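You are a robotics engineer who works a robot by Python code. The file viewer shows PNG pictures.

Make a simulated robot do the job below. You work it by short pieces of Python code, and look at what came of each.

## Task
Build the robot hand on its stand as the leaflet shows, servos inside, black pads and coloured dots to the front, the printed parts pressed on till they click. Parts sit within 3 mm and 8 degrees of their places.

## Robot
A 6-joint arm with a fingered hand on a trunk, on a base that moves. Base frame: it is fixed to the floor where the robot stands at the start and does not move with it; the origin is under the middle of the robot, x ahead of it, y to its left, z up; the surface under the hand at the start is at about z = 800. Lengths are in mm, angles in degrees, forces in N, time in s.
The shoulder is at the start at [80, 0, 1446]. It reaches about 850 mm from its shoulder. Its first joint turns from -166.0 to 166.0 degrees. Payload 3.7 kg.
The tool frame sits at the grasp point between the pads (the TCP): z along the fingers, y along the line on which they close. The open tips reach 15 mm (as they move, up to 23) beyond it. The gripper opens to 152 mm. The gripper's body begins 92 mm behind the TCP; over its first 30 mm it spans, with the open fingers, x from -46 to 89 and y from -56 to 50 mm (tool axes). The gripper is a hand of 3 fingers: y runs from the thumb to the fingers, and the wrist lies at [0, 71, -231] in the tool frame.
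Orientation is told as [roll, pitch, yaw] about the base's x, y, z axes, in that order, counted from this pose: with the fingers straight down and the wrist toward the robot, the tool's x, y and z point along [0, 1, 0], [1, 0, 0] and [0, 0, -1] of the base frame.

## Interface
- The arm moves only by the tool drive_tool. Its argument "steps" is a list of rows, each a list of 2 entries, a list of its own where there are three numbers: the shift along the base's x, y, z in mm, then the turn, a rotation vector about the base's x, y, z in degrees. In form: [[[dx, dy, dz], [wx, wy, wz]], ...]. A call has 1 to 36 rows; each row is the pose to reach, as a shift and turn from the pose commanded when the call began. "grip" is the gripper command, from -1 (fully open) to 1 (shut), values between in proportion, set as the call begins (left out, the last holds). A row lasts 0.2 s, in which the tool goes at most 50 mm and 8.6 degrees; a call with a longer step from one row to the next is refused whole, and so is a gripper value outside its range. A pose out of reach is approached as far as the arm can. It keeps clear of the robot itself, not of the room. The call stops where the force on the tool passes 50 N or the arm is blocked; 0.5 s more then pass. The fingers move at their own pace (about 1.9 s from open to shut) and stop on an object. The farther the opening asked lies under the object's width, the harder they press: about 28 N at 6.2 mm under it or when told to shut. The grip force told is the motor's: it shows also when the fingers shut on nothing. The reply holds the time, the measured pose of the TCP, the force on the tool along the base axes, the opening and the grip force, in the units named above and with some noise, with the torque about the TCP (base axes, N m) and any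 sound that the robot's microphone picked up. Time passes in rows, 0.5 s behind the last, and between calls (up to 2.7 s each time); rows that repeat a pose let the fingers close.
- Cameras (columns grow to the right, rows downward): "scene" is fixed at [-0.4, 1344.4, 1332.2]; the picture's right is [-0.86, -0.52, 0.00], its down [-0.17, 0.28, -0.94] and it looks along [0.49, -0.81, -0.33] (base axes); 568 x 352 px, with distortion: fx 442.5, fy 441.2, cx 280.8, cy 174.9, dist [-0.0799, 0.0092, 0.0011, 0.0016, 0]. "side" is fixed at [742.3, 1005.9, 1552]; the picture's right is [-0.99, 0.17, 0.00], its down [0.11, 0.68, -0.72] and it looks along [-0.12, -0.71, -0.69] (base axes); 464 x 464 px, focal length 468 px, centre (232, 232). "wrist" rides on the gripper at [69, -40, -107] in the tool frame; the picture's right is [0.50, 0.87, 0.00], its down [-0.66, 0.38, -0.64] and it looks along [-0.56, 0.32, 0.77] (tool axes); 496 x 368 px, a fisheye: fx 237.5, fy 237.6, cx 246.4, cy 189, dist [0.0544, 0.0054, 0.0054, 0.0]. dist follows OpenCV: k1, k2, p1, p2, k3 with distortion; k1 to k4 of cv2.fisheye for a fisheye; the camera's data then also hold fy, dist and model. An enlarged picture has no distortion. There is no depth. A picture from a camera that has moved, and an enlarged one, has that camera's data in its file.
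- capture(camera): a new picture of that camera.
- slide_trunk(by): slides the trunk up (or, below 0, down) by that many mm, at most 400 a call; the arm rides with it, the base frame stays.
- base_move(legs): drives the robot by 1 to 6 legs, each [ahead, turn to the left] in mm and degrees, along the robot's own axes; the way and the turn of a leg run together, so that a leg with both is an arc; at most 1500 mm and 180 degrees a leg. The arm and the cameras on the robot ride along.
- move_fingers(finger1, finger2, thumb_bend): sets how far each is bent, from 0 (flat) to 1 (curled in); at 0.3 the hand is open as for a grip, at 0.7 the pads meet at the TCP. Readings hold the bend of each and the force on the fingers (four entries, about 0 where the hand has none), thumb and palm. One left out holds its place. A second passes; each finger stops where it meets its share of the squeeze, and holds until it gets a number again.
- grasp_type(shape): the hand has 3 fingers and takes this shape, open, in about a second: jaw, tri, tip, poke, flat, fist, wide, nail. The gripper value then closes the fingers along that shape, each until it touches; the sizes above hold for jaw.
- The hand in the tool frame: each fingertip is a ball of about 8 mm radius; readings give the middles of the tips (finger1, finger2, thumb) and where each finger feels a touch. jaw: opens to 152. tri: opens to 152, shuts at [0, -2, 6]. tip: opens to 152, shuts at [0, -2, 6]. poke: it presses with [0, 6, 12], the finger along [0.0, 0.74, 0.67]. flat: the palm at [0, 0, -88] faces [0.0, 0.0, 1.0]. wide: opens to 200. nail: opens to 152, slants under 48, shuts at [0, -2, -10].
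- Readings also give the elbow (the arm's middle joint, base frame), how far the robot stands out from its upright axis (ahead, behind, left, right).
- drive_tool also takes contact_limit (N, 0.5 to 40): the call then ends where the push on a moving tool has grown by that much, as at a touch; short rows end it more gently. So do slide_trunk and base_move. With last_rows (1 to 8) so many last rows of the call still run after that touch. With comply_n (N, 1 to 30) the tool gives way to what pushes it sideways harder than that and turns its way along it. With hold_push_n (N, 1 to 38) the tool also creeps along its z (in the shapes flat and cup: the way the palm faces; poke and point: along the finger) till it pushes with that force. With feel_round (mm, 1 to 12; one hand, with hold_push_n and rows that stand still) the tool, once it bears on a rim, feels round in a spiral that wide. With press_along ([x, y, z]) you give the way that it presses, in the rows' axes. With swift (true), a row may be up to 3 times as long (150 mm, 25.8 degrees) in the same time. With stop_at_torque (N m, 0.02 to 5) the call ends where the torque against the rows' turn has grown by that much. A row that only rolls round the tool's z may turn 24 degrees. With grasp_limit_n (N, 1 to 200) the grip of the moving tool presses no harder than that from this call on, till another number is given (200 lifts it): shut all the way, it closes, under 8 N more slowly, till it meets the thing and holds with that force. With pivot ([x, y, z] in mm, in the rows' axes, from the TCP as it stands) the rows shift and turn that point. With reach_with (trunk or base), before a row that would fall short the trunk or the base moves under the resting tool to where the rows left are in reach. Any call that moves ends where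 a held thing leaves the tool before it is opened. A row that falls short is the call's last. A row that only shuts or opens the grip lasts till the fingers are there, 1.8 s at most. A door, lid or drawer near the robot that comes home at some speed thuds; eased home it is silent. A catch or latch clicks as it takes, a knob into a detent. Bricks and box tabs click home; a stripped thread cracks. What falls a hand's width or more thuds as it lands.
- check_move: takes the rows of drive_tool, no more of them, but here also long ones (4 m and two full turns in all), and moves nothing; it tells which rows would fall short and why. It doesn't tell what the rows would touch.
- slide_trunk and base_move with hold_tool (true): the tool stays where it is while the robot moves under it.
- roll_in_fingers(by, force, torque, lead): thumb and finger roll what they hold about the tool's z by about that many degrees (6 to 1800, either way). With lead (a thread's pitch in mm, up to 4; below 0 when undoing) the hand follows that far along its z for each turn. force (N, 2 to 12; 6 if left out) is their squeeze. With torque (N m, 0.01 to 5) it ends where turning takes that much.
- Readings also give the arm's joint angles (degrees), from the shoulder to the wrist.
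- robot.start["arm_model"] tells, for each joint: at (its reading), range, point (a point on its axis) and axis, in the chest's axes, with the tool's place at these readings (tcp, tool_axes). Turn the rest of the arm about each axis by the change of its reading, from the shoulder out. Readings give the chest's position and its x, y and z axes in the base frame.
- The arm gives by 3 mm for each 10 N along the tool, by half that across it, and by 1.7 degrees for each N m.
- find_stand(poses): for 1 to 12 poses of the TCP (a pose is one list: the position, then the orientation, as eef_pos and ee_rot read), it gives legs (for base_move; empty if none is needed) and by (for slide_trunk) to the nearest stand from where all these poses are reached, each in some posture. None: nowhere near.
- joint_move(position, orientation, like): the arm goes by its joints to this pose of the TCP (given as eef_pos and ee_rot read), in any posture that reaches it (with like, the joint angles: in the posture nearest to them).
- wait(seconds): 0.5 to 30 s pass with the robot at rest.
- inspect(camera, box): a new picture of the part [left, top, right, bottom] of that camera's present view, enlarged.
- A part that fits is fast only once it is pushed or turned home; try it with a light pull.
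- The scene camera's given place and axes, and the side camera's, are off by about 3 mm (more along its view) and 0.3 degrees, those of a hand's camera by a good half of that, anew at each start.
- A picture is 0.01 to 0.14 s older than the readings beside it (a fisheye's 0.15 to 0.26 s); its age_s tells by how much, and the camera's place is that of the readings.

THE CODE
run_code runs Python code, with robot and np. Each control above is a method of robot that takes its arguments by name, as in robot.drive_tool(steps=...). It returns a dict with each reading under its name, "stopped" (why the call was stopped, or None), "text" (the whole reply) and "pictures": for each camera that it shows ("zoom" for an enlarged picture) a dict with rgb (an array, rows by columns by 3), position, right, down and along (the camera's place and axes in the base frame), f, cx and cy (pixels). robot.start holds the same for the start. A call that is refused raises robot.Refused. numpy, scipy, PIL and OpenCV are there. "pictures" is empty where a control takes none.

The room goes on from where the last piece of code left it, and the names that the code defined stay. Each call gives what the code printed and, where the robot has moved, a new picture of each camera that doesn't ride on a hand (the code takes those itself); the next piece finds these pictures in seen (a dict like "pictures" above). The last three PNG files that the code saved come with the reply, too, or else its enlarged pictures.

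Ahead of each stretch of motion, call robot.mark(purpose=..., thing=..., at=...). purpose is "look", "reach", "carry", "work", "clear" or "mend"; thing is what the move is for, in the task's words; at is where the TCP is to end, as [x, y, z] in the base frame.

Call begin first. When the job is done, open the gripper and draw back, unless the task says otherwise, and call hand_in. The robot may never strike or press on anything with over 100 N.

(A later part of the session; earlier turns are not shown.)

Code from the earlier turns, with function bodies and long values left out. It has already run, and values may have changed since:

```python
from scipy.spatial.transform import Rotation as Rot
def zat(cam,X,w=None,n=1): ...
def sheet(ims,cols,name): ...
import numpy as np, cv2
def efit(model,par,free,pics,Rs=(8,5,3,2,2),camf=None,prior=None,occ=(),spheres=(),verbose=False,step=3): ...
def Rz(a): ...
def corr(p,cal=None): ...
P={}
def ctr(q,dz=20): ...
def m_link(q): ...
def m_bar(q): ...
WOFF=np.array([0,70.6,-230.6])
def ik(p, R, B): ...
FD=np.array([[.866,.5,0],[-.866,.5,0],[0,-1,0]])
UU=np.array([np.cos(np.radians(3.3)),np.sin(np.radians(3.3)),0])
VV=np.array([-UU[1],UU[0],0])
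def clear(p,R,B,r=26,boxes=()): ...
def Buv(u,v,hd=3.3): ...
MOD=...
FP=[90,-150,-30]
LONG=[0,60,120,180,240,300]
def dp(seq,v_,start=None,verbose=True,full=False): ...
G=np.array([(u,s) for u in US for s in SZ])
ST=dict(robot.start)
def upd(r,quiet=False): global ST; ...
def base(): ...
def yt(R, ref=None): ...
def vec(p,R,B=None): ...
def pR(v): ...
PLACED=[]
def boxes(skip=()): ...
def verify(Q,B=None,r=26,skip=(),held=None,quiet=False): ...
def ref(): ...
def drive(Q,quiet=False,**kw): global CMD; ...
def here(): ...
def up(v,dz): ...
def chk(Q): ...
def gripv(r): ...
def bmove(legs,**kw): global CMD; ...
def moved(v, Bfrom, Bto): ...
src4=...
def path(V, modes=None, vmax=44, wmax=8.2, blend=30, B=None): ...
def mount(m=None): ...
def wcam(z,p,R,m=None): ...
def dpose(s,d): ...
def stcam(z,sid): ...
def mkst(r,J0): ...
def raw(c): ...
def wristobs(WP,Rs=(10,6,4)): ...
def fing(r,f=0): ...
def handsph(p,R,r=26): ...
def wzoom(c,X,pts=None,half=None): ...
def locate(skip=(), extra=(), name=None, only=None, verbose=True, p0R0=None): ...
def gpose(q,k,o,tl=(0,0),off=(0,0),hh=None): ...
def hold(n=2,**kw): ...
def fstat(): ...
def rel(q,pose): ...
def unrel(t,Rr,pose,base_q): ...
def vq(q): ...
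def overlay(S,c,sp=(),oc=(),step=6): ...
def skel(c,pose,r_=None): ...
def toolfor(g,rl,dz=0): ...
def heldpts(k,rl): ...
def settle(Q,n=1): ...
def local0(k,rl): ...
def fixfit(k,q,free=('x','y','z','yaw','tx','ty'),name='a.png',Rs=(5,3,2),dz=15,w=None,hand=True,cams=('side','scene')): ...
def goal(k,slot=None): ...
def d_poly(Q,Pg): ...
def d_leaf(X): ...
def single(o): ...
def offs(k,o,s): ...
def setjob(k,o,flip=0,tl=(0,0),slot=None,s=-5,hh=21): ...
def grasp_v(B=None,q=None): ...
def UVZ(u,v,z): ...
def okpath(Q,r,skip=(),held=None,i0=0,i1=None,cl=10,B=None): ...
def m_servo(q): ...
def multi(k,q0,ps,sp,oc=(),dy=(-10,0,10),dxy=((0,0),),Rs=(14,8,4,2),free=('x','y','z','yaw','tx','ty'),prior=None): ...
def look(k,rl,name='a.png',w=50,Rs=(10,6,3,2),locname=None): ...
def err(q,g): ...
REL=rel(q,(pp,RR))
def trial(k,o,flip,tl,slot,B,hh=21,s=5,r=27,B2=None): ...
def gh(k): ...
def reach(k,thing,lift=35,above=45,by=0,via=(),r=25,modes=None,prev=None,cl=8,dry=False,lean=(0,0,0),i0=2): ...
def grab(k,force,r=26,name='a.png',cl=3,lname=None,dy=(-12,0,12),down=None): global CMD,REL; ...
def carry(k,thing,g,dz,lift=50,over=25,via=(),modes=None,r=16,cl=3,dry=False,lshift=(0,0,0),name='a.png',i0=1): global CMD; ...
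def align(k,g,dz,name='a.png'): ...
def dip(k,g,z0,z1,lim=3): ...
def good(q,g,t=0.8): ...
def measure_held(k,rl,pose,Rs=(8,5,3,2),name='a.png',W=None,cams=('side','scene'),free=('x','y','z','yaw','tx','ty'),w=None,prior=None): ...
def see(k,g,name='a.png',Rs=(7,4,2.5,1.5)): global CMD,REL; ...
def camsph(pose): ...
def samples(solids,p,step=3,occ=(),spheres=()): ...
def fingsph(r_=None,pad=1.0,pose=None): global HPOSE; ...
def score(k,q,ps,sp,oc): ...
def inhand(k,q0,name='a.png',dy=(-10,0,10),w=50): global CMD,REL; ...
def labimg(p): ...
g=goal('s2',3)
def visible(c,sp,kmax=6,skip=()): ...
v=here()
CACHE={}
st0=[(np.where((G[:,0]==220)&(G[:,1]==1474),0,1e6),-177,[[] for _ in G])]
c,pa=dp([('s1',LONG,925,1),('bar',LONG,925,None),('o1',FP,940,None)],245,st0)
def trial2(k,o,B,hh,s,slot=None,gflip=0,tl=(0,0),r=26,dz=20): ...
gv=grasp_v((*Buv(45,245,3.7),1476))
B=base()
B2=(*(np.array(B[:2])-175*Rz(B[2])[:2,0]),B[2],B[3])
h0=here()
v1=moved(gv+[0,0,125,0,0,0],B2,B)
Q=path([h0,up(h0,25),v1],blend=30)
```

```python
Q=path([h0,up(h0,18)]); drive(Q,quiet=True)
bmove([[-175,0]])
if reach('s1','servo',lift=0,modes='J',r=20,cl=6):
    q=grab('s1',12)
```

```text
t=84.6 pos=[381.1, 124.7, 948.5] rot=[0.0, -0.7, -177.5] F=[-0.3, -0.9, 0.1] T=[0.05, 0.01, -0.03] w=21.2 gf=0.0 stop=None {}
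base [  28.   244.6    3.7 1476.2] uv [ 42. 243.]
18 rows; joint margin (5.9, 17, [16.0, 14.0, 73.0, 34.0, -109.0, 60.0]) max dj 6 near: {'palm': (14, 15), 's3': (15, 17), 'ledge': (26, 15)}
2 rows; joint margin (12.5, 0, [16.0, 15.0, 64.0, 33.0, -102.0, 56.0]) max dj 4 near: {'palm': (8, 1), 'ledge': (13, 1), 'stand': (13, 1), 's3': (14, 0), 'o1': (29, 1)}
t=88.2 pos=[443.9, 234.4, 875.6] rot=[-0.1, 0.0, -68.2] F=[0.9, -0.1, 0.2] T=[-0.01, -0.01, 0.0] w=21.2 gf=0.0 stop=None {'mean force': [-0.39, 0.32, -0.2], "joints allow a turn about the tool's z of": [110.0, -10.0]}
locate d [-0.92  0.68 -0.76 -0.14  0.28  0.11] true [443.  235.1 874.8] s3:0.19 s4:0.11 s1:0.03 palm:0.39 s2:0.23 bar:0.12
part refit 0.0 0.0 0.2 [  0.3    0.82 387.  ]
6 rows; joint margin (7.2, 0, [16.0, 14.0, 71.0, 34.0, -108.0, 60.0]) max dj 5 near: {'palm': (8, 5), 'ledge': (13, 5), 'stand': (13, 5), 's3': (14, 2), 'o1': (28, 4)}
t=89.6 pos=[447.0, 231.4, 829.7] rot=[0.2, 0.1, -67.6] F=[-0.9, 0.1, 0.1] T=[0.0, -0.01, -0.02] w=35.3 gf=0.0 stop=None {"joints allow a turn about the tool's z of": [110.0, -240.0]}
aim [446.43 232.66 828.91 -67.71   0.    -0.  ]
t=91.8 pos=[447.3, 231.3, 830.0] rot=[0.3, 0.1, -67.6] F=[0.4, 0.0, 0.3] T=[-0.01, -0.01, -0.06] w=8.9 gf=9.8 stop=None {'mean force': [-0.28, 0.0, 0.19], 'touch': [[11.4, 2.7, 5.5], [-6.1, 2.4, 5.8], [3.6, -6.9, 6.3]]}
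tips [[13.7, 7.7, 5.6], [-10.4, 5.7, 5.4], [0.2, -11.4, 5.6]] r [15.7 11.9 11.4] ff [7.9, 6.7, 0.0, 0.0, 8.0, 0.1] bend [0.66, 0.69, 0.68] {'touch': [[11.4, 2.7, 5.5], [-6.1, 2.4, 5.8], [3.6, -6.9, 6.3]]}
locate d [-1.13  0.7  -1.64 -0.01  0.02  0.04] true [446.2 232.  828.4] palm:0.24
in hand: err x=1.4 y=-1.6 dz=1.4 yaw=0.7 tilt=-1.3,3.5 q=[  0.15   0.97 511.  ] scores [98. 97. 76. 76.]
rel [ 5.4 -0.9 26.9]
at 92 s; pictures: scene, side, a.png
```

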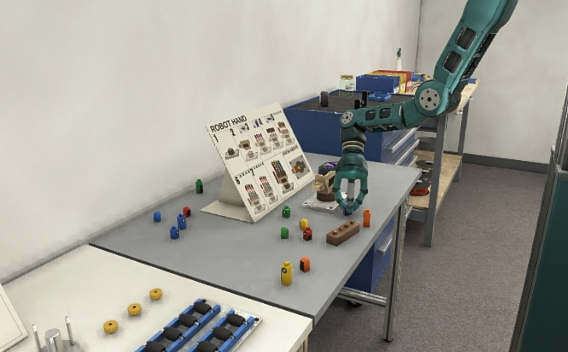

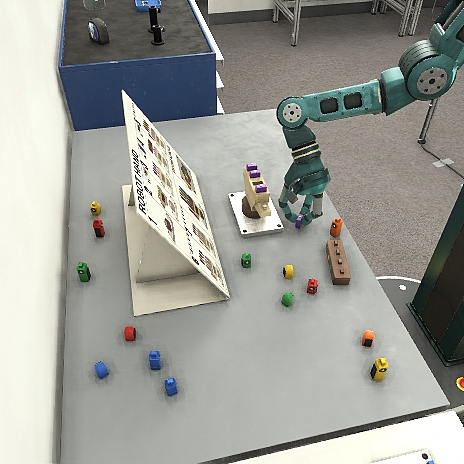

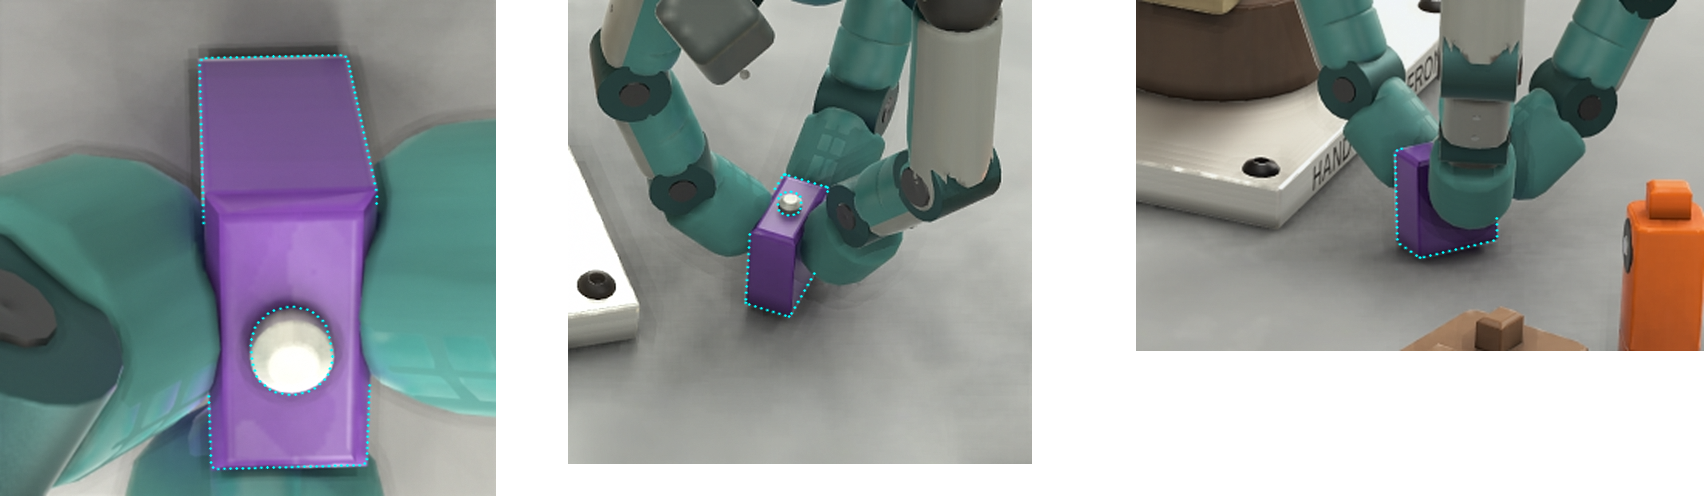

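```python
g=goal('s1',1); g['yaw']-=180
q=carry('s1','servo',g,14+4,lift=40,via=[np.r_[UVZ(480,180,950),-108,0,0]],over=16,cl=1)
```

```text
11 rows; joint margin (7.3, 0, [18.0, 13.0, 75.0, 36.0, -108.0, 65.0]) max dj 8 near: {'s3': (2, 10), 'h_palm': (4, 8), 's4': (6, 10), 'h_s3': (10, 6), 'h_s4': (15, 7), 'palm': (16, 8), 's2': (21, 8)}
target [ 539.44  192.31  934.81 -117.51   -1.93   -3.55]
t=94.7 pos=[540.6, 191.1, 936.1] rot=[4.2, -0.2, -117.5] F=[-0.2, 0.2, -0.4] T=[-0.01, 0.0, 0.01] w=8.9 gf=11.7 stop=None {'mean force': [0.23, -0.33, -0.03], 'touch': [[11.2, 3.3, 4.9], [-4.4, 2.3, 5.1], [2.8, -6.4, 6.0]], "joints allow a turn about the tool's z of": [60.0, -60.0]}
tips [[13.7, 7.7, 5.6], [-8.8, 4.5, 5.5], [0.2, -11.4, 5.6]] r [15.7  9.9 11.4] ff [11.5, 9.0, 0.0, 0.0, 11.3, 0.0] bend [0.66, 0.69, 0.68] {'touch': [[11.2, 3.3, 4.9], [-4.4, 2.3, 5.1], [2.8, -6.4, 6.0]]}
locate d [-0.27  0.42  0.3  -0.17  0.01  0.05] true [540.3 191.5 936.4] palm:0.15 stand:0.21 g2:0.18 y3:0.14 o1:0.11 g3:0.10
err x=1.2 y=-0.9 dz=19.6 yaw=-0.4 tilt=-0.5,-0.7 q=[  0.2    0.93 372.  ] | slip [ 0.2 -0.1  0. ] | arm off [ 0.9 -0.8  1.6]
at 95 s; pictures: scene, side, a.png
```

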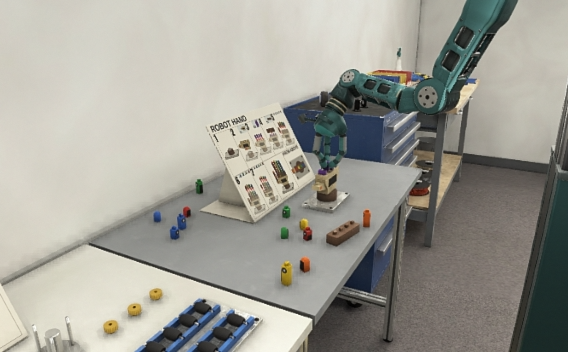

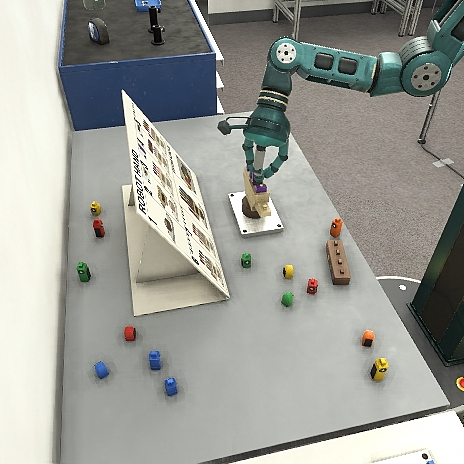

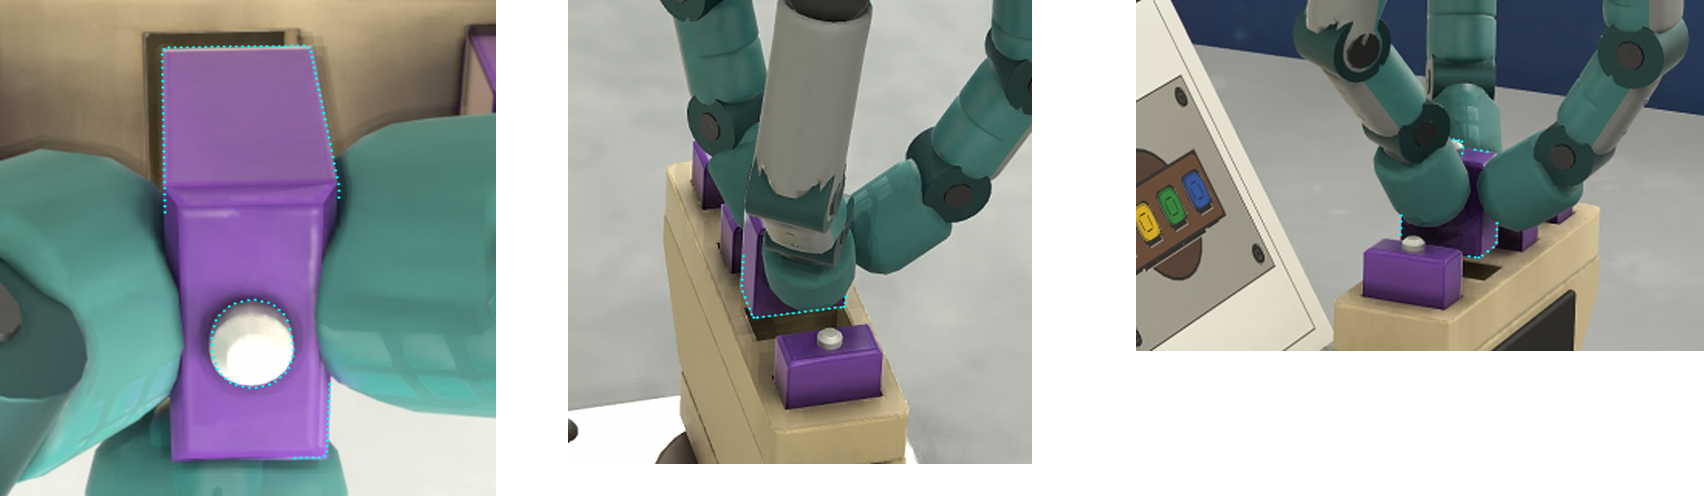

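```python
q=align('s1',g,15.6)
```

```text
locate d [ 0.11  0.78  0.31 -0.17  0.12  0.12] true [539.4 192.5 933. ] palm:0.09 stand:0.18 g2:0.21 y3:0.17 o1:0.11 g3:0.11
err x=0.4 y=0.4 dz=16.4 yaw=0.3 tilt=0.2,-0.5 q=[  0.22   0.93 369.  ] | slip [ 0.2 -0.1 -0.3] | arm off [-0.   0.3  0.5]
at 96 s; pictures: scene, side, a.png
```

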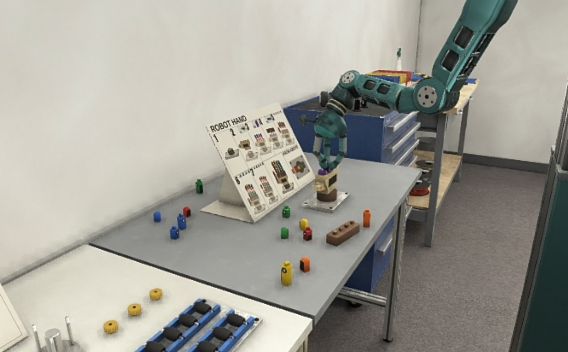

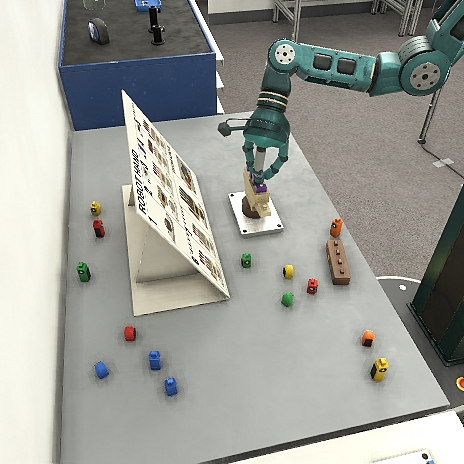

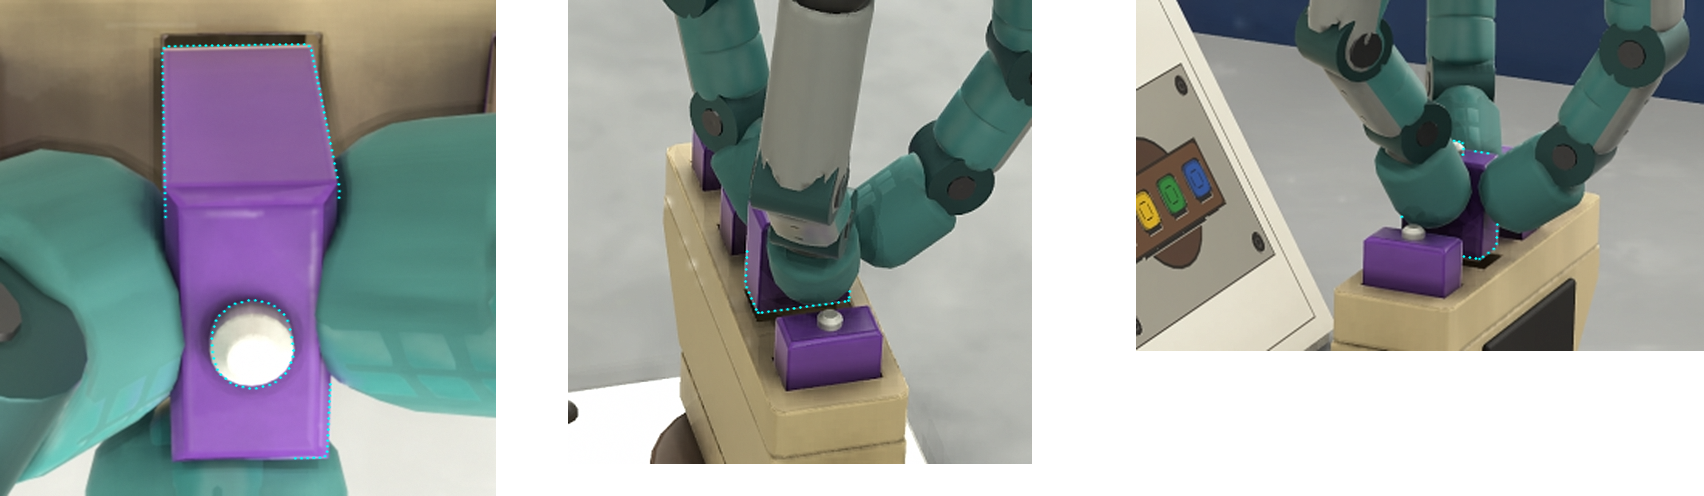

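```python
v=here(); sh=[0.5,0.7,0.8,0.9,1.0,1.0,0.9,0.8,0.8,0.8,0.8,0.8]
Q=np.array([v+np.r_[-UU*s-VV*s*.5,0,0,0] for s in sh])
robot.mark(purpose='work',thing='servo',at=toolfor(g,REL,9)[0].round().tolist())
r=drive(Q,hold_push_n=2,press_along=[0,0,-1]); CMD=None; fstat(); q=see('s1',g,'a.png')
```

```text
t=98.7 pos=[539.7, 191.6, 922.3] rot=[3.6, 0.3, -117.0] F=[0.4, 0.2, 0.6] T=[-0.01, 0.02, -0.03] w=8.7 gf=11.9 stop=None {'mean force': [0.07, -0.02, 0.14], 'touch': [[10.9, 3.9, 5.5], [-4.1, 1.8, 5.9], [2.9, -6.3, 4.7]], "joints allow a turn about the tool's z of": [60.0, -70.0]}
tips [[14.6, 7.9, 4.9], [-8.5, 4.7, 5.1], [0.2, -11.4, 5.6]] r [16.6  9.7 11.4] ff [12.2, 7.6, 0.0, 0.0, 12.5, 0.0] bend [0.66, 0.69, 0.69] {'touch': [[10.9, 3.9, 5.5], [-4.1, 1.8, 5.9], [2.9, -6.3, 4.7]]}
locate d [-1.06  0.74  0.91 -0.19  0.11  0.12] true [538.6 192.3 923.2] palm:0.10 stand:0.25 g2:0.17 y3:0.11 o1:0.13 g3:0.14
err x=-0.1 y=-0.3 dz=6.3 yaw=1.1 tilt=-1.1,-1.7 q=[  0.24   0.98 241.  ] | slip [0.5 0.4 0.4] | arm off
at 99 s; pictures: scene, side, a.png
```

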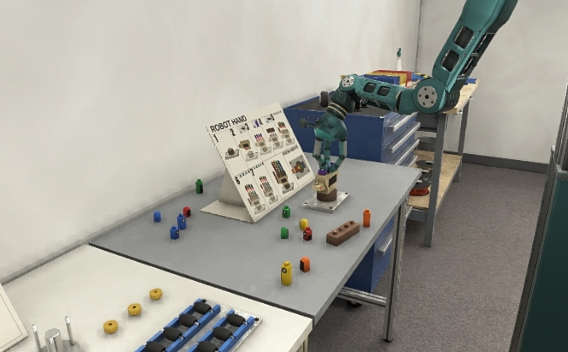

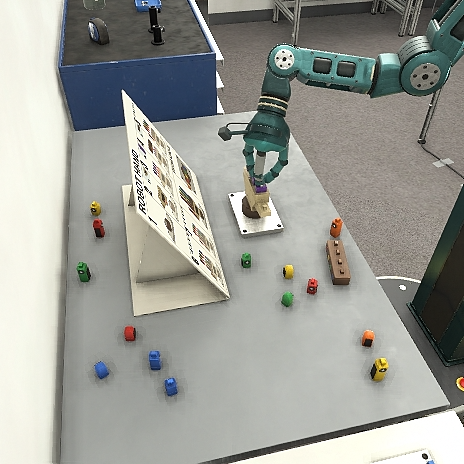

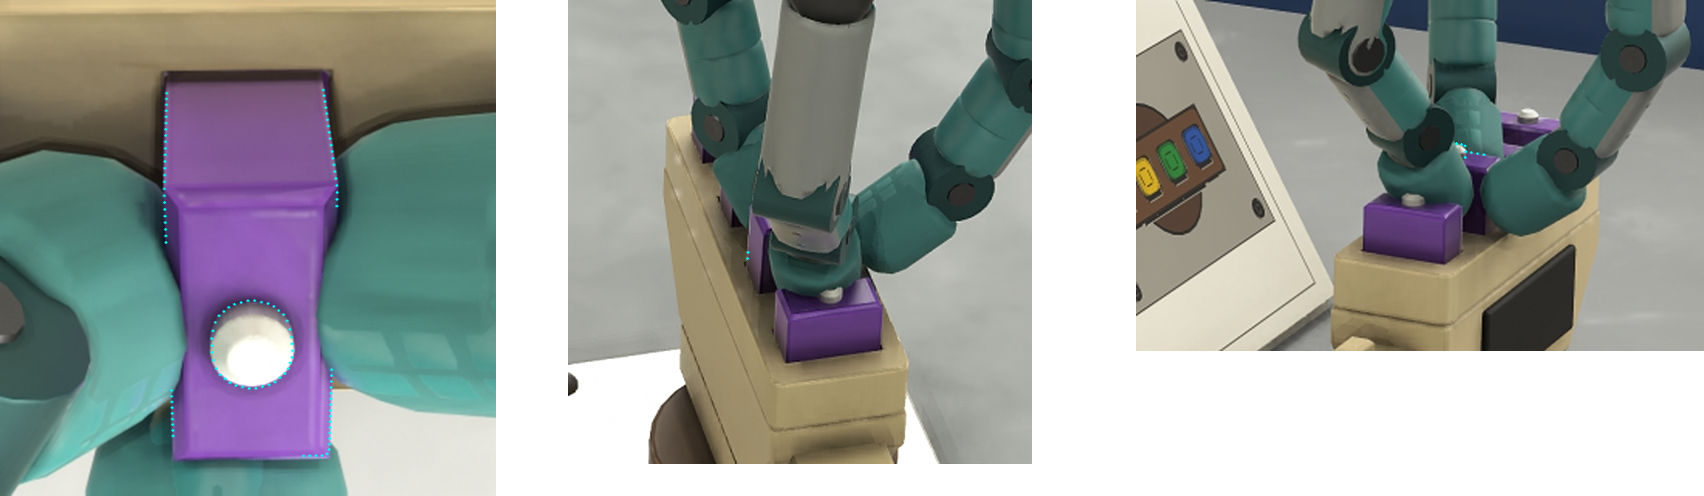

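```python
v=here(); robot.mark(purpose='clear',thing='servo',at=up(v,35)[:3].round().tolist())
drive(np.array([up(v,d) for d in (1,2.5,5,8,12)]),grip=gripv(19),quiet=True); fstat()
P['s1'].update(g,z=g['z']+0.6,tx=0,ty=0); PLACED.append('s1')
setjob('bar',300,0,(0,0),None,s=-10,hh=14); print(single(300),offs('bar',300,-10))
ok=reach('bar','knuckle bar',lift=22,via=[np.r_[UVZ(500,290,945),-100,0,0]],r=22,cl=5,above=48)
ims=[]
for k,sl in (('s3',0),('s1',1),('s4',2),('s2',3)):
    qf=fixfit(k,P[k],free=('x','y','z'),w=50,dz=20,name=None); print(k,err(qf,goal(k,sl)))
X=ctr(P['palm'],70); sheet([zat('side',X,w=55)['rgb'],zat('scene',X,w=70)['rgb']],2,'a.png')
```

```text
tips [[17.0, 9.9, 6.0], [-15.5, 9.8, 6.0], [0.1, -20.4, 5.6]] r [19.7 18.3 20.4] ff [0.1, 0.0, 0.1, 0.0, 0.0, 0.0] bend [0.64, 0.65, 0.64] {}
(0, 0) (np.float64(-10.0), np.float64(-0.0))
9 rows; joint margin (19.0, 4, [-4.0, 5.0, 87.0, 40.0, -96.0, 86.0]) max dj 7 near: {'bar': (22, 6)}
3 rows; joint margin (22.9, 0, [-7.0, 4.0, 80.0, 39.0, -92.0, 79.0]) max dj 6 near: {}
t=102.6 pos=[396.2, 373.2, 868.7] rot=[-0.4, 0.1, -69.9] F=[0.3, -0.3, 0.0] T=[-0.03, -0.02, 0.03] w=22.1 gf=0.1 stop=None {'mean force': [-0.28, 0.03, -0.55], "joints allow a turn about the tool's z of": [80.0, -40.0]}
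s3 err x=-0.0 y=-0.7 dz=0.4 yaw=0.0 tilt=0.0,0.0 q=[ 0.29  0.83 98.  ]
s1 err x=0.2 y=-0.2 dz=0.6 yaw=-180.0 tilt=0.0,0.0 q=[  0.31   0.82 125.  ]
s4 err x=-0.3 y=-0.3 dz=0.5 yaw=-180.0 tilt=0.0,0.0 q=[  0.28   0.78 105.  ]
s2 err x=0.1 y=-0.7 dz=0.5 yaw=-180.0 tilt=0.0,0.0 q=[ 0.25  0.92 87.  ]
at 103 s; pictures: scene, side, a.png
```

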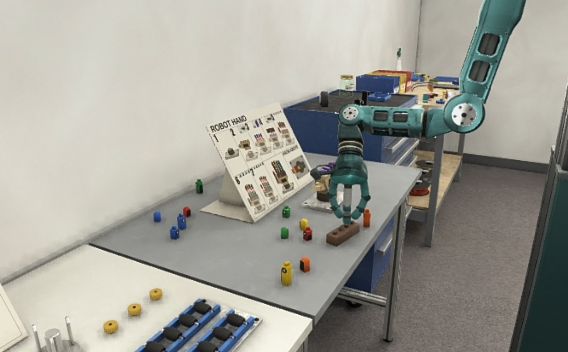

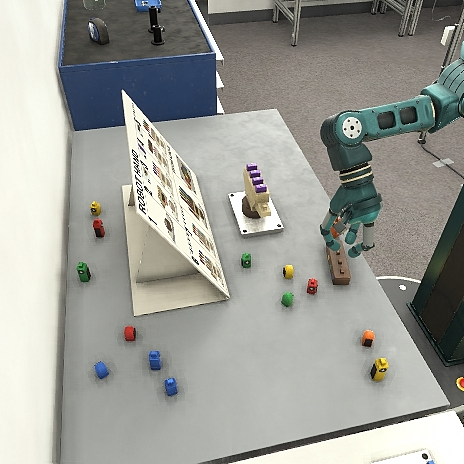

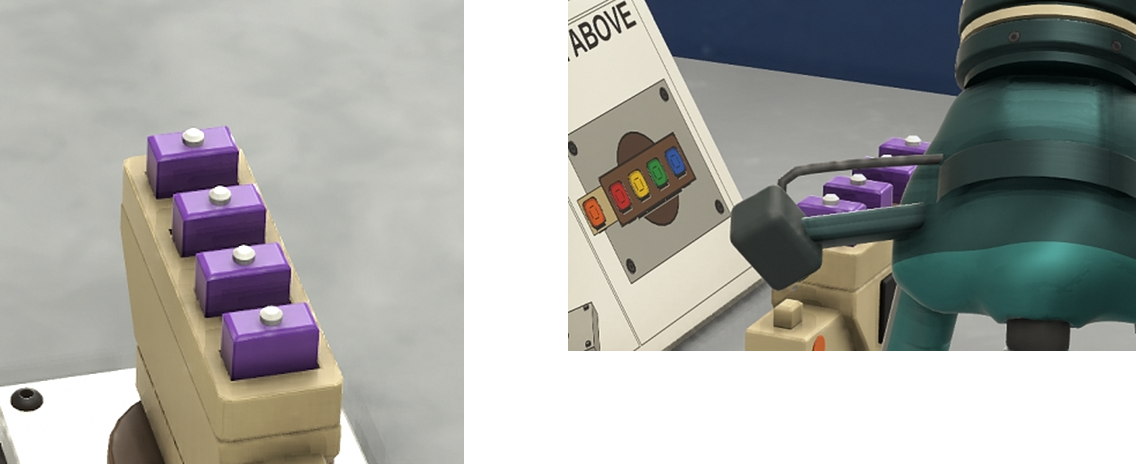

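```python
def grab(k,force,r=26,name='a.png',cl=3,lname=None,dy=(-10,0,10),vmax=18,w=50):
    global CMD,REL
    pp,RR,L=locate(name=lname)
    if L and k in L['Z']:
        sp=fingsph(ST,1.5,(pp,RR)); q=efit(MOD[k],P[k],['x','y','yaw'],[wcam(L['Z'][k],pp,RR)],Rs=(4,2),spheres=sp,prior={'yaw':(P[k]['yaw'],2)})
        print('part refit %.1f %.1f %.1f'%(q['x']-P[k]['x'],q['y']-P[k]['y'],q['yaw']-P[k]['yaw']),np.round(q['_q'],2))
        if q['_q'][1]>.55 and np.hypot(q['x']-P[k]['x'],q['y']-P[k]['y'])<2: P[k].update(x=q['x'],y=q['y'],yaw=q['yaw'])
    CMD=(pp,RR); gv=grasp_v(); Q=settle(path([here(),up(gv,20),gv],vmax=vmax),1)
    if not okpath(Q,r+1,skip=(k,),cl=cl): print('not driven'); return
    r_=drive(Q,grip=gripv(r),quiet=True)
    if r_['stopped']: return
    print('aim',gv); hold(1,grip=1,grasp_limit_n=force,quiet=True); upd(robot.wait(seconds=0.5)); fstat()
    return inhand(k,P[k],name,dy,w)
q=grab('bar',200,r=45,vmax=10,dy=(0,),w=None)
```

```text
locate d [-1.25  1.03 -0.2  -0.19 -0.13 -0.02] true [395.  374.2 868.5] bar:0.06 y3:0.17 o1:0.08 stand:0.25
part refit 0.0 -0.1 0.1 [  0.12   0.94 483.  ]
8 rows; joint margin (20.1, 0, [-7.0, 4.0, 84.0, 39.0, -95.0, 81.0]) max dj 3 near: {}
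aim [394.76 373.44 820.11 -69.51   0.    -0.  ]
t=106.7 pos=[396.2, 372.0, 820.3] rot=[0.1, 0.2, -69.5] F=[-0.5, 0.5, 1.3] T=[-0.05, -0.06, 0.02] w=38.4 gf=28.1 stop=None {'mean force': [-0.21, 0.11, -0.05], 'touch': [[28.6, 17.3, 6.8], [-6.9, 8.0, 6.9], [5.6, -10.6, 1.6]]}
tips [[33.4, 18.3, 6.0], [-11.1, 5.8, -0.2], [-0.8, -13.3, 0.2]] r [38.1 12.5 13.3] ff [32.0, 19.3, 0.0, 0.1, 12.8, 0.0] bend [0.55, 0.7, 0.63] {'touch': [[28.6, 17.3, 6.8], [-6.9, 8.0, 6.9], [5.6, -10.6, 1.6]]}
locate d [-1.76  0.95 -0.54  0.03 -0.05 -0.08] true [394.4 373.  819.8] o1:0.07
in hand: err x=-1.1 y=0.4 dz=3.3 yaw=3.1 tilt=0.5,0.9 q=[  0.     0.96 928.  ] scores [-387. -402. -411.]
rel [ 8.2  4.  16.3]
at 107 s; pictures: scene, side, a.png
```

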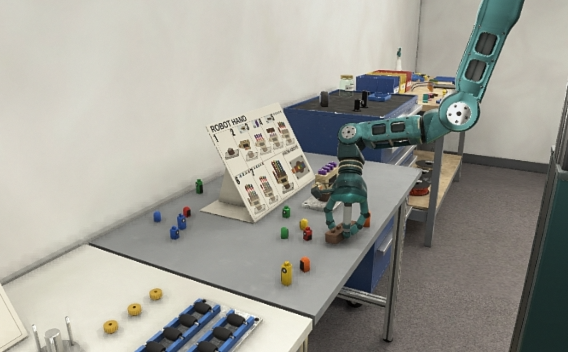

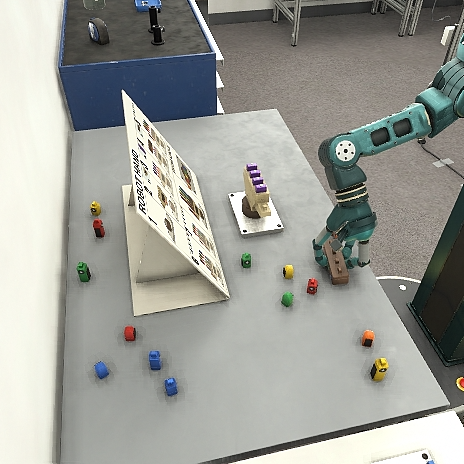

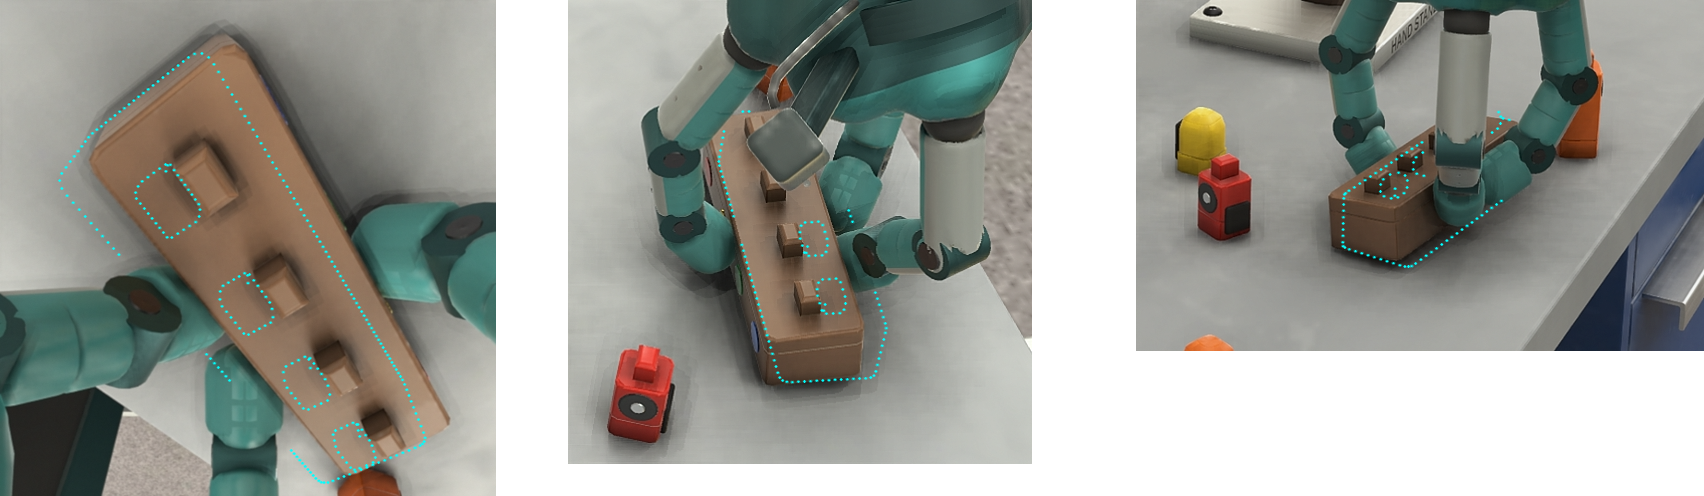

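```python
pp,RR=CMD; X=pp+RR@(FD[0]*16.3); q0=dict(P['bar'],x=X[0],y=X[1],z=803,yaw=P['bar']['yaw']+2.5,tx=0,ty=4)
sp=fingsph(ST,1,(pp,RR)); W=robot.capture(camera='wrist')['pictures']['wrist']
zw=wcam(wzoom(wcam(W,pp,RR),None,m_bar(q0)),pp,RR); ps=[zw]+[corr(zat(c,ctr(q0,15),n=2)) for c in('side','scene')]
q=efit(m_bar,q0,['x','y','z','yaw','tx','ty'],ps,Rs=(12,8,5,3,2,1.5),spheres=sp,occ=m_link(P['o1'])); print(vq(q)); REL=rel(q,(pp,RR)); print(REL[0])
sheet([overlay(m_bar(q),a,sp) for a in ps],3,'a.png')
g=goal('bar'); print(vec(*toolfor(g,REL,22)))
```

```text
x=408.9 y=371.5 z=802.9 yaw=-6.3 tx=1.5 ty=7.1 q=[  0.17   0.93 941.  ]
[13.02  6.43 16.82]
[563.54 177.16 941.24 119.77   0.06   7.3 ]
at 107 s; pictures: a.png
```

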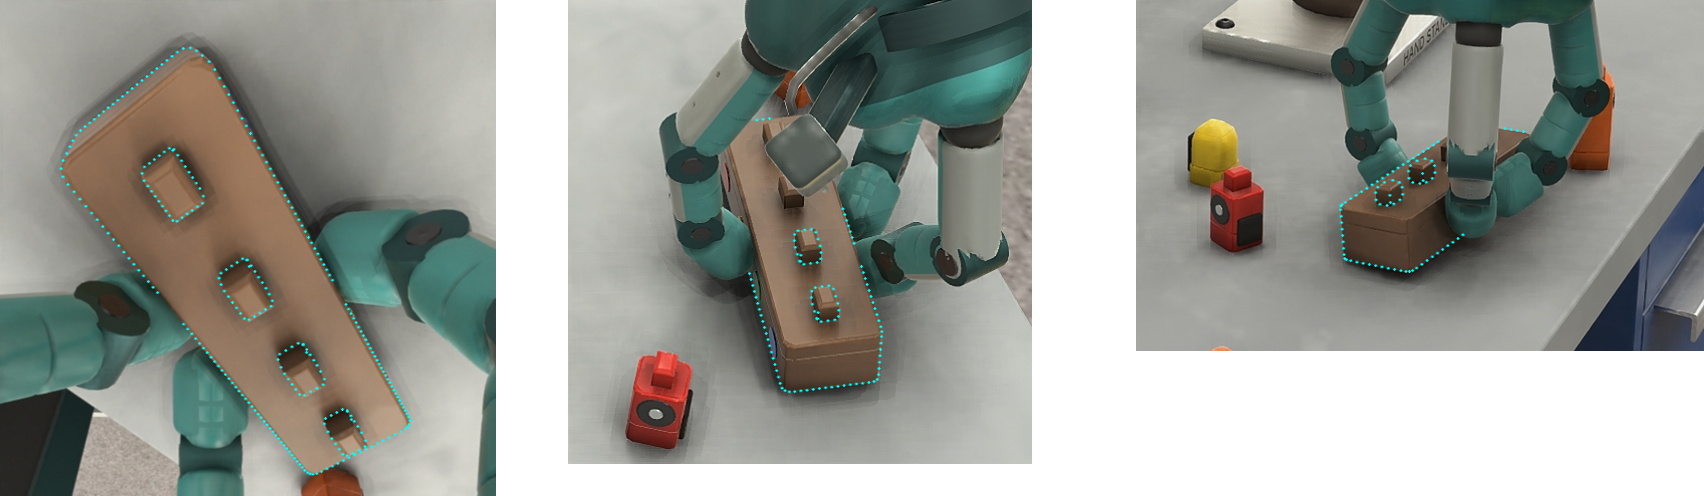

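```python
def heldpts(k,rl):
    t,Rr=rl; q=P[k]
    a,b,H=(34,110,32) if k=='bar' else (23,12,29) if k[0]=='s' else (19,18,q['h']+(0 if k[1]=='3' else 8))
    V=np.array([(x,y,z) for x in np.linspace(-a/2,a/2,3) for y in np.linspace(-b/2,b/2,9 if k=='bar' else 3) for z in (0,H/2,H)])
    return np.c_[V@Rr.T+t,np.zeros(len(V))]
tv=vec(*toolfor(g,REL,20)); h0=here()
Q=path([h0,up(h0,75),up(tv,22),tv],'LJL',blend=40); verify(Q[2:],r=30,skip=('bar',),held=heldpts('bar',REL)); print(Q.round()[::2]); print(chk(Q))
```

```text
28 rows; joint margin (15.4, 0, [-6.0, 4.0, 91.0, 37.0, -100.0, 75.0]) max dj 8 near: {'h_s3': (-3, 22), 'h_s1': (0, 22), 'h_palm': (1, 21), 'h_s2': (4, 27), 'h_s4': (4, 27), 'h_ledge': (10, 19), 's1': (10, 27), 's4': (12, 27), 's2': (14, 27), 's3': (16, 23), 'palm': (22, 27)}
[[394. 373. 843. -70.   0.  -0.]
 [424. 365. 894. -63.  -1.  -7.]
 [469. 353. 897. -51.  -1. -18.]
 [509. 345. 906. -38.   1. -28.]
 [542. 340. 916. -24.   4. -36.]
 [567. 337. 927.  -8.   9. -40.]
 [586. 334. 936.   8.  15. -42.]
 [597. 331. 942.  26.  20. -41.]
 [602. 324. 944.  43.  24. -37.]
 [601. 313. 944.  59.  26. -30.]
 [597. 295. 943.  74.  25. -22.]
 [589. 271. 942.  89.  21. -14.]
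 [580. 239. 945. 101.  14.  -5.]
 [570. 202. 953. 113.   6.   3.]
 [564. 177. 948. 120.   0.   7.]]
would fall short: row 27, 28, 29, 30 (row 27: joint 5 at its end (1 is at the shoulder); short by 16.0 mm and 269.0 degrees; another posture of the arm reaches the last pose; with reach_with the robot looks for a place from which the rows are in reach)
at 107 s; pictures: scene, side
```

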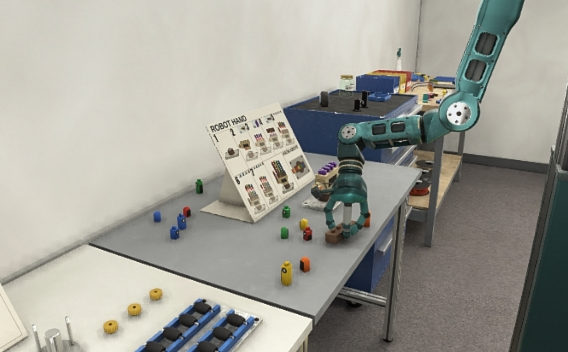

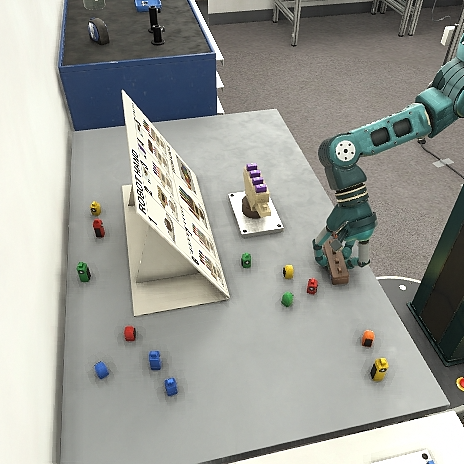

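```python
from scipy.ndimage import gaussian_filter1d
def wseg(a,b,B,n=70):
    Wa=a[:3]+pR(a)[1]@WOFF; Wb=b[:3]+pR(b)[1]@WOFF; U=np.linspace(a,b,n); Ws=np.linspace(Wa,Wb,n)
    lim=min(-109,ik(*pR(a),B)['j'][4],ik(*pR(b),B)['j'][4])-.01
    def pose(i,lam):
        R=pR(U[i])[1]; k=ik(Ws[i]-R@WOFF,R,B); az=np.radians(B[2]-k['j'][0]); R2=Rot.from_rotvec(np.radians(lam)*np.array([np.sin(az),-np.cos(az),0])).as_matrix()@R; return Ws[i]-R2@WOFF,R2
    lam=np.zeros(n)
    for i in range(n):
        while lam[i]<60 and ik(*pose(i,lam[i]),B)['j'][4]<lim: lam[i]+=1
    if lam.max()>0:
        t=np.linspace(0,1,n); sm=gaussian_filter1d(np.r_[-lam[:0:-1],lam,-lam[-2::-1]],3)[n-1:2*n-1]; lam=np.maximum(sm*1.06,0); lam[[0,-1]]=0
    o=[]; y=a[3]
    for i in range(n): p,R=pose(i,lam[i]); y,tl=yt(R,y); o.append(np.r_[p,y,tl])
    return np.array(o)
src4b=src4.replace("        else:\n            ja,jb","        elif m=='W': segs.append(wseg(a,b,B))\n        else:\n            ja,jb"); exec(src4b)
def torows(Q,ref):
    p0,R0_=ref; out=[]; pv=np.zeros(3)
    for v in Q:
        rv=np.degrees(Rot.from_matrix(pR(v)[1]@R0_.T).as_rotvec()); m=np.linalg.norm(rv)
        if m>90 and np.linalg.norm(rv*(1-360/m)-pv)<np.linalg.norm(rv-pv): rv=rv*(1-360/m)
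        pv=rv; out.append([(v[:3]-p0).round(3).tolist(),rv.round(3).tolist()])
    return out
via=up(tv,38)+np.r_[-UU*12+VV*12,0,0,0]
Q=path([h0,up(h0,70),via,up(tv,12),tv],'LWLL',blend=40); verify(Q[2:],r=30,skip=('bar',),held=heldpts('bar',REL)); print(Q.round()[::2]); print(chk(Q))
```

```text
28 rows; joint margin (6.8, 2, [-5.0, 6.0, 90.0, 34.0, -108.0, 58.0]) max dj 9 near: {'s3': (-2, 13), 'h_s1': (4, 27), 'h_s2': (4, 27), 'h_s3': (4, 27), 'h_s4': (4, 27), 'palm': (7, 12), 's1': (8, 15), 'h_palm': (10, 13), 's4': (12, 27), 'ledge': (14, 11), 's2': (14, 27), 'h_ledge': (16, 11)}
[[394. 373. 843. -70.   0.  -0.]
 [399. 366. 894. -59.   1.  -2.]
 [428. 357. 898. -46.   2. -10.]
 [464. 345. 903. -33.   3. -20.]
 [496. 328. 910. -19.   4. -27.]
 [522. 305. 919.  -3.   4. -31.]
 [539. 280. 927.  12.   3. -32.]
 [547. 254. 935.  28.   3. -30.]
 [545. 232. 941.  43.   2. -25.]
 [534. 214. 947.  57.   1. -17.]
 [518. 201. 954.  69.   1.  -8.]
 [503. 192. 962.  82.   0.   2.]
 [514. 187. 969.  97.   0.   6.]
 [540. 187. 975. 113.   0.   7.]
 [563. 177. 948. 120.   0.   7.]]
every row is in reach
at 107 s; pictures: scene, side
```

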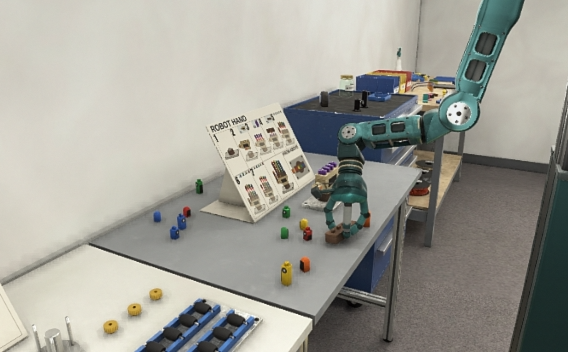

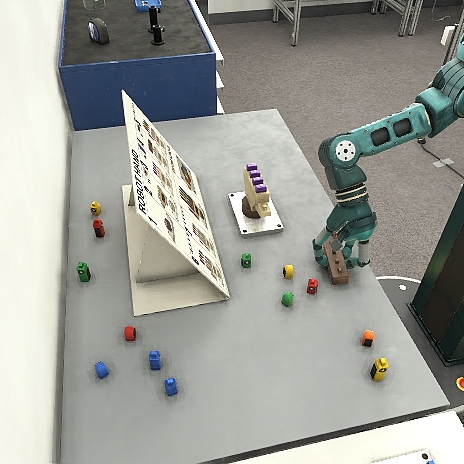

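```python
BUMP=0
import inspect as _i
def wseg(a,b,B,n=70):
    Wa=a[:3]+pR(a)[1]@WOFF; Wb=b[:3]+pR(b)[1]@WOFF; U=np.linspace(a,b,n); Ws=np.linspace(Wa,Wb,n); Ws[:,2]+=BUMP*np.sin(np.linspace(0,np.pi,n))
    lim=min(-109,ik(*pR(a),B)['j'][4],ik(*pR(b),B)['j'][4])-.01
    def pose(i,lam):
        R=pR(U[i])[1]; k=ik(Ws[i]-R@WOFF,R,B); az=np.radians(B[2]-k['j'][0]); R2=Rot.from_rotvec(np.radians(lam)*np.array([np.sin(az),-np.cos(az),0])).as_matrix()@R; return Ws[i]-R2@WOFF,R2
    lam=np.zeros(n)
    for i in range(n):
        while lam[i]<60 and ik(*pose(i,lam[i]),B)['j'][4]<lim: lam[i]+=1
    if lam.max()>0:
        sm=gaussian_filter1d(np.r_[-lam[:0:-1],lam,-lam[-2::-1]],3)[n-1:2*n-1]; lam=np.maximum(sm*1.06,0); lam[[0,-1]]=0
    o=[]; y=a[3]
    for i in range(n): p,R=pose(i,lam[i]); y,tl=yt(R,y); o.append(np.r_[p,y,tl])
    return np.array(o)
def dense(Q,n=3): return np.vstack([np.linspace(a,b,n,endpoint=False) for a,b in zip(Q,Q[1:])]+[Q[-1:]])
def transit(V,modes,r,skip=(),held=None,cl=16,B=None,near=22,bumps=(0,20,40,60,80,110),blend=40):
    global BUMP
    for BUMP in bumps:
        Q=path(V,modes,blend=blend,B=B); D=dense(np.vstack([V[0],Q]))
        far_=[v for v in D if np.linalg.norm((v-V[0])[:2])>near and np.linalg.norm((v-V[-1])[:2])>near]
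        m=min(ik(*pR(v),B or base())['mg'] for v in Q); w=verify(far_,B,r,skip,held,quiet=True)[1] if far_ else {'x':(99,0)}; c=min((d[0],n) for n,d in w.items())
        if c[0]>=cl and m>1: break
    print('bump',BUMP,'rows',len(Q),'margin %.0f'%m,'clear',c,'max lean %.0f'%np.hypot(Q[:,4],Q[:,5]).max()); BUMP=0
    return Q,(c[0]>=cl and m>1)
def carry(k,thing,g,dz,lift=50,over=25,via=(),modes=None,r=16,cl=14,dry=False,lshift=(0,0),name='a.png',cle=1):
    global CMD
    tv=vec(*toolfor(g,REL,dz)); h0=here()
    V=[h0]+([h0+np.r_[lshift[0],lshift[1],lift,0,0,0]] if lift else [])+[np.array(v,float) for v in via]+[up(tv,over),tv]
    modes=modes or ('L' if lift else '')+'W'*(len(via)+1)+'L'
    Q,ok=transit(V,modes,r,(k,),heldpts(k,REL),cl); Q=settle(Q,2); ok=okpath(Q,r,skip=(k,),held=heldpts(k,REL),i0=2 if lift else 0,cl=cle) and ok; print('target',tv)
    if dry or not ok: print('not driven'); return None
    robot.mark(purpose='carry',thing=thing,at=toolfor(g,REL)[0].round().tolist())
    r_=drive(Q); fstat()
    if r_['stopped']: return None
    return see(k,g,name)
q=carry('bar','knuckle bar',g,20,lift=70,over=25,r=30)
```

```text
bump 40 rows 30 margin 7 clear (15, 'h_s3') max lean 40
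30 rows; joint margin (6.9, 2, [-5.0, 6.0, 93.0, 34.0, -108.0, 59.0]) max dj 9 near: {'h_s1': (4, 27), 'h_s2': (4, 27), 'h_s3': (4, 27), 'h_s4': (4, 27), 's1': (10, 27), 's4': (12, 29), 's2': (14, 27), 's3': (17, 27), 'h_palm': (20, 27), 'palm': (22, 29)}
target [563.54 177.16 939.24 119.77   0.06   7.3 ]
t=113.5 pos=[564.4, 175.8, 939.0] rot=[6.5, -3.6, 119.8] F=[0.1, -0.3, -1.2] T=[-0.01, -0.01, 0.0] w=37.3 gf=28.2 stop=None {'mean force': [0.12, 0.13, -0.77], 'touch': [[29.7, 17.1, 7.1], [-5.1, 7.7, 6.9], [5.2, -10.8, 2.2]], "joints allow a turn about the tool's z of": [50.0, -40.0]}
tips [[33.4, 18.3, 6.0], [-10.2, 6.2, 0.1], [-0.4, -11.5, 0.9]] r [38.1 11.9 11.5] ff [31.8, 18.9, 0.0, 0.0, 12.9, 0.0] bend [0.54, 0.71, 0.64] {'touch': [[29.7, 17.1, 7.1], [-5.1, 7.7, 6.9], [5.2, -10.8, 2.2]]}
locate d [0.14 0.54 0.07 0.07 0.01 0.04] true [564.5 176.3 939.1] palm:0.01 stand:0.05
err x=0.0 y=-1.2 dz=20.2 yaw=0.6 tilt=-2.3,0.4 q=[   0.2    0.9 1107. ] | slip [ 1.   0.3 -0.2] | arm off [ 1.  -0.8 -0.2]
at 114 s; pictures: scene, side, a.png
```

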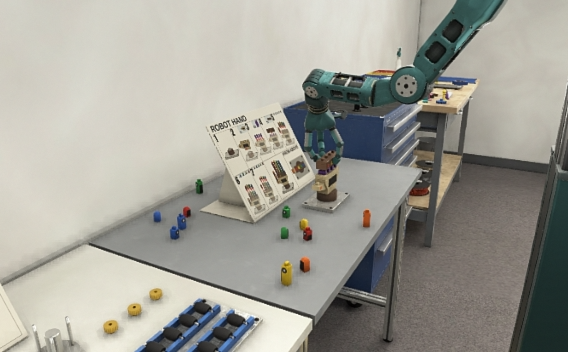

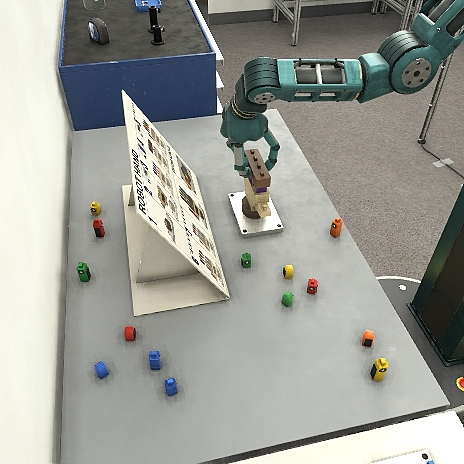

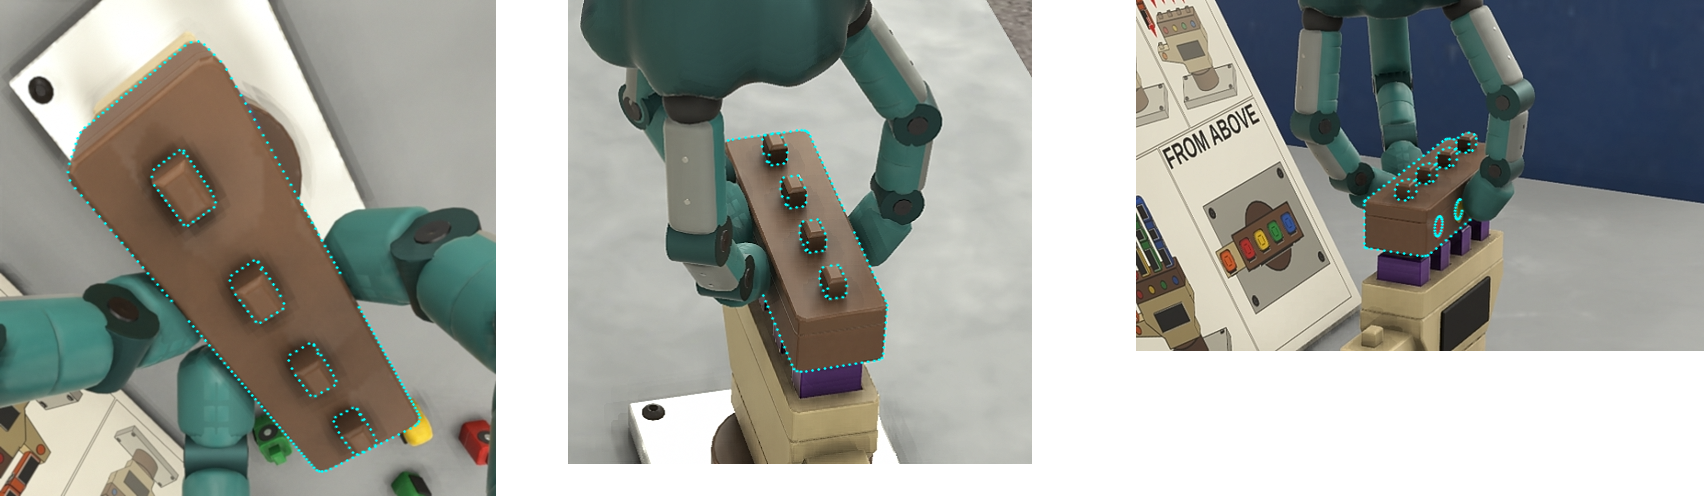

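```python
g2=dict(g,y=g['y']-0.3); q=align('bar',g2,14.6)
```

```text
locate d [-1.24  0.66  0.01 -0.02  0.09  0.06] true [564.9 177.  933.9] palm:0.02 stand:0.05
err x=0.6 y=0.6 dz=14.6 yaw=-0.2 tilt=0.3,-0.4 q=[   0.16    0.96 1092.  ] | slip [-0.1 -0.   0.2] | arm off [0.4 0.5 0.3]
at 114 s; pictures: scene, side, a.png
```

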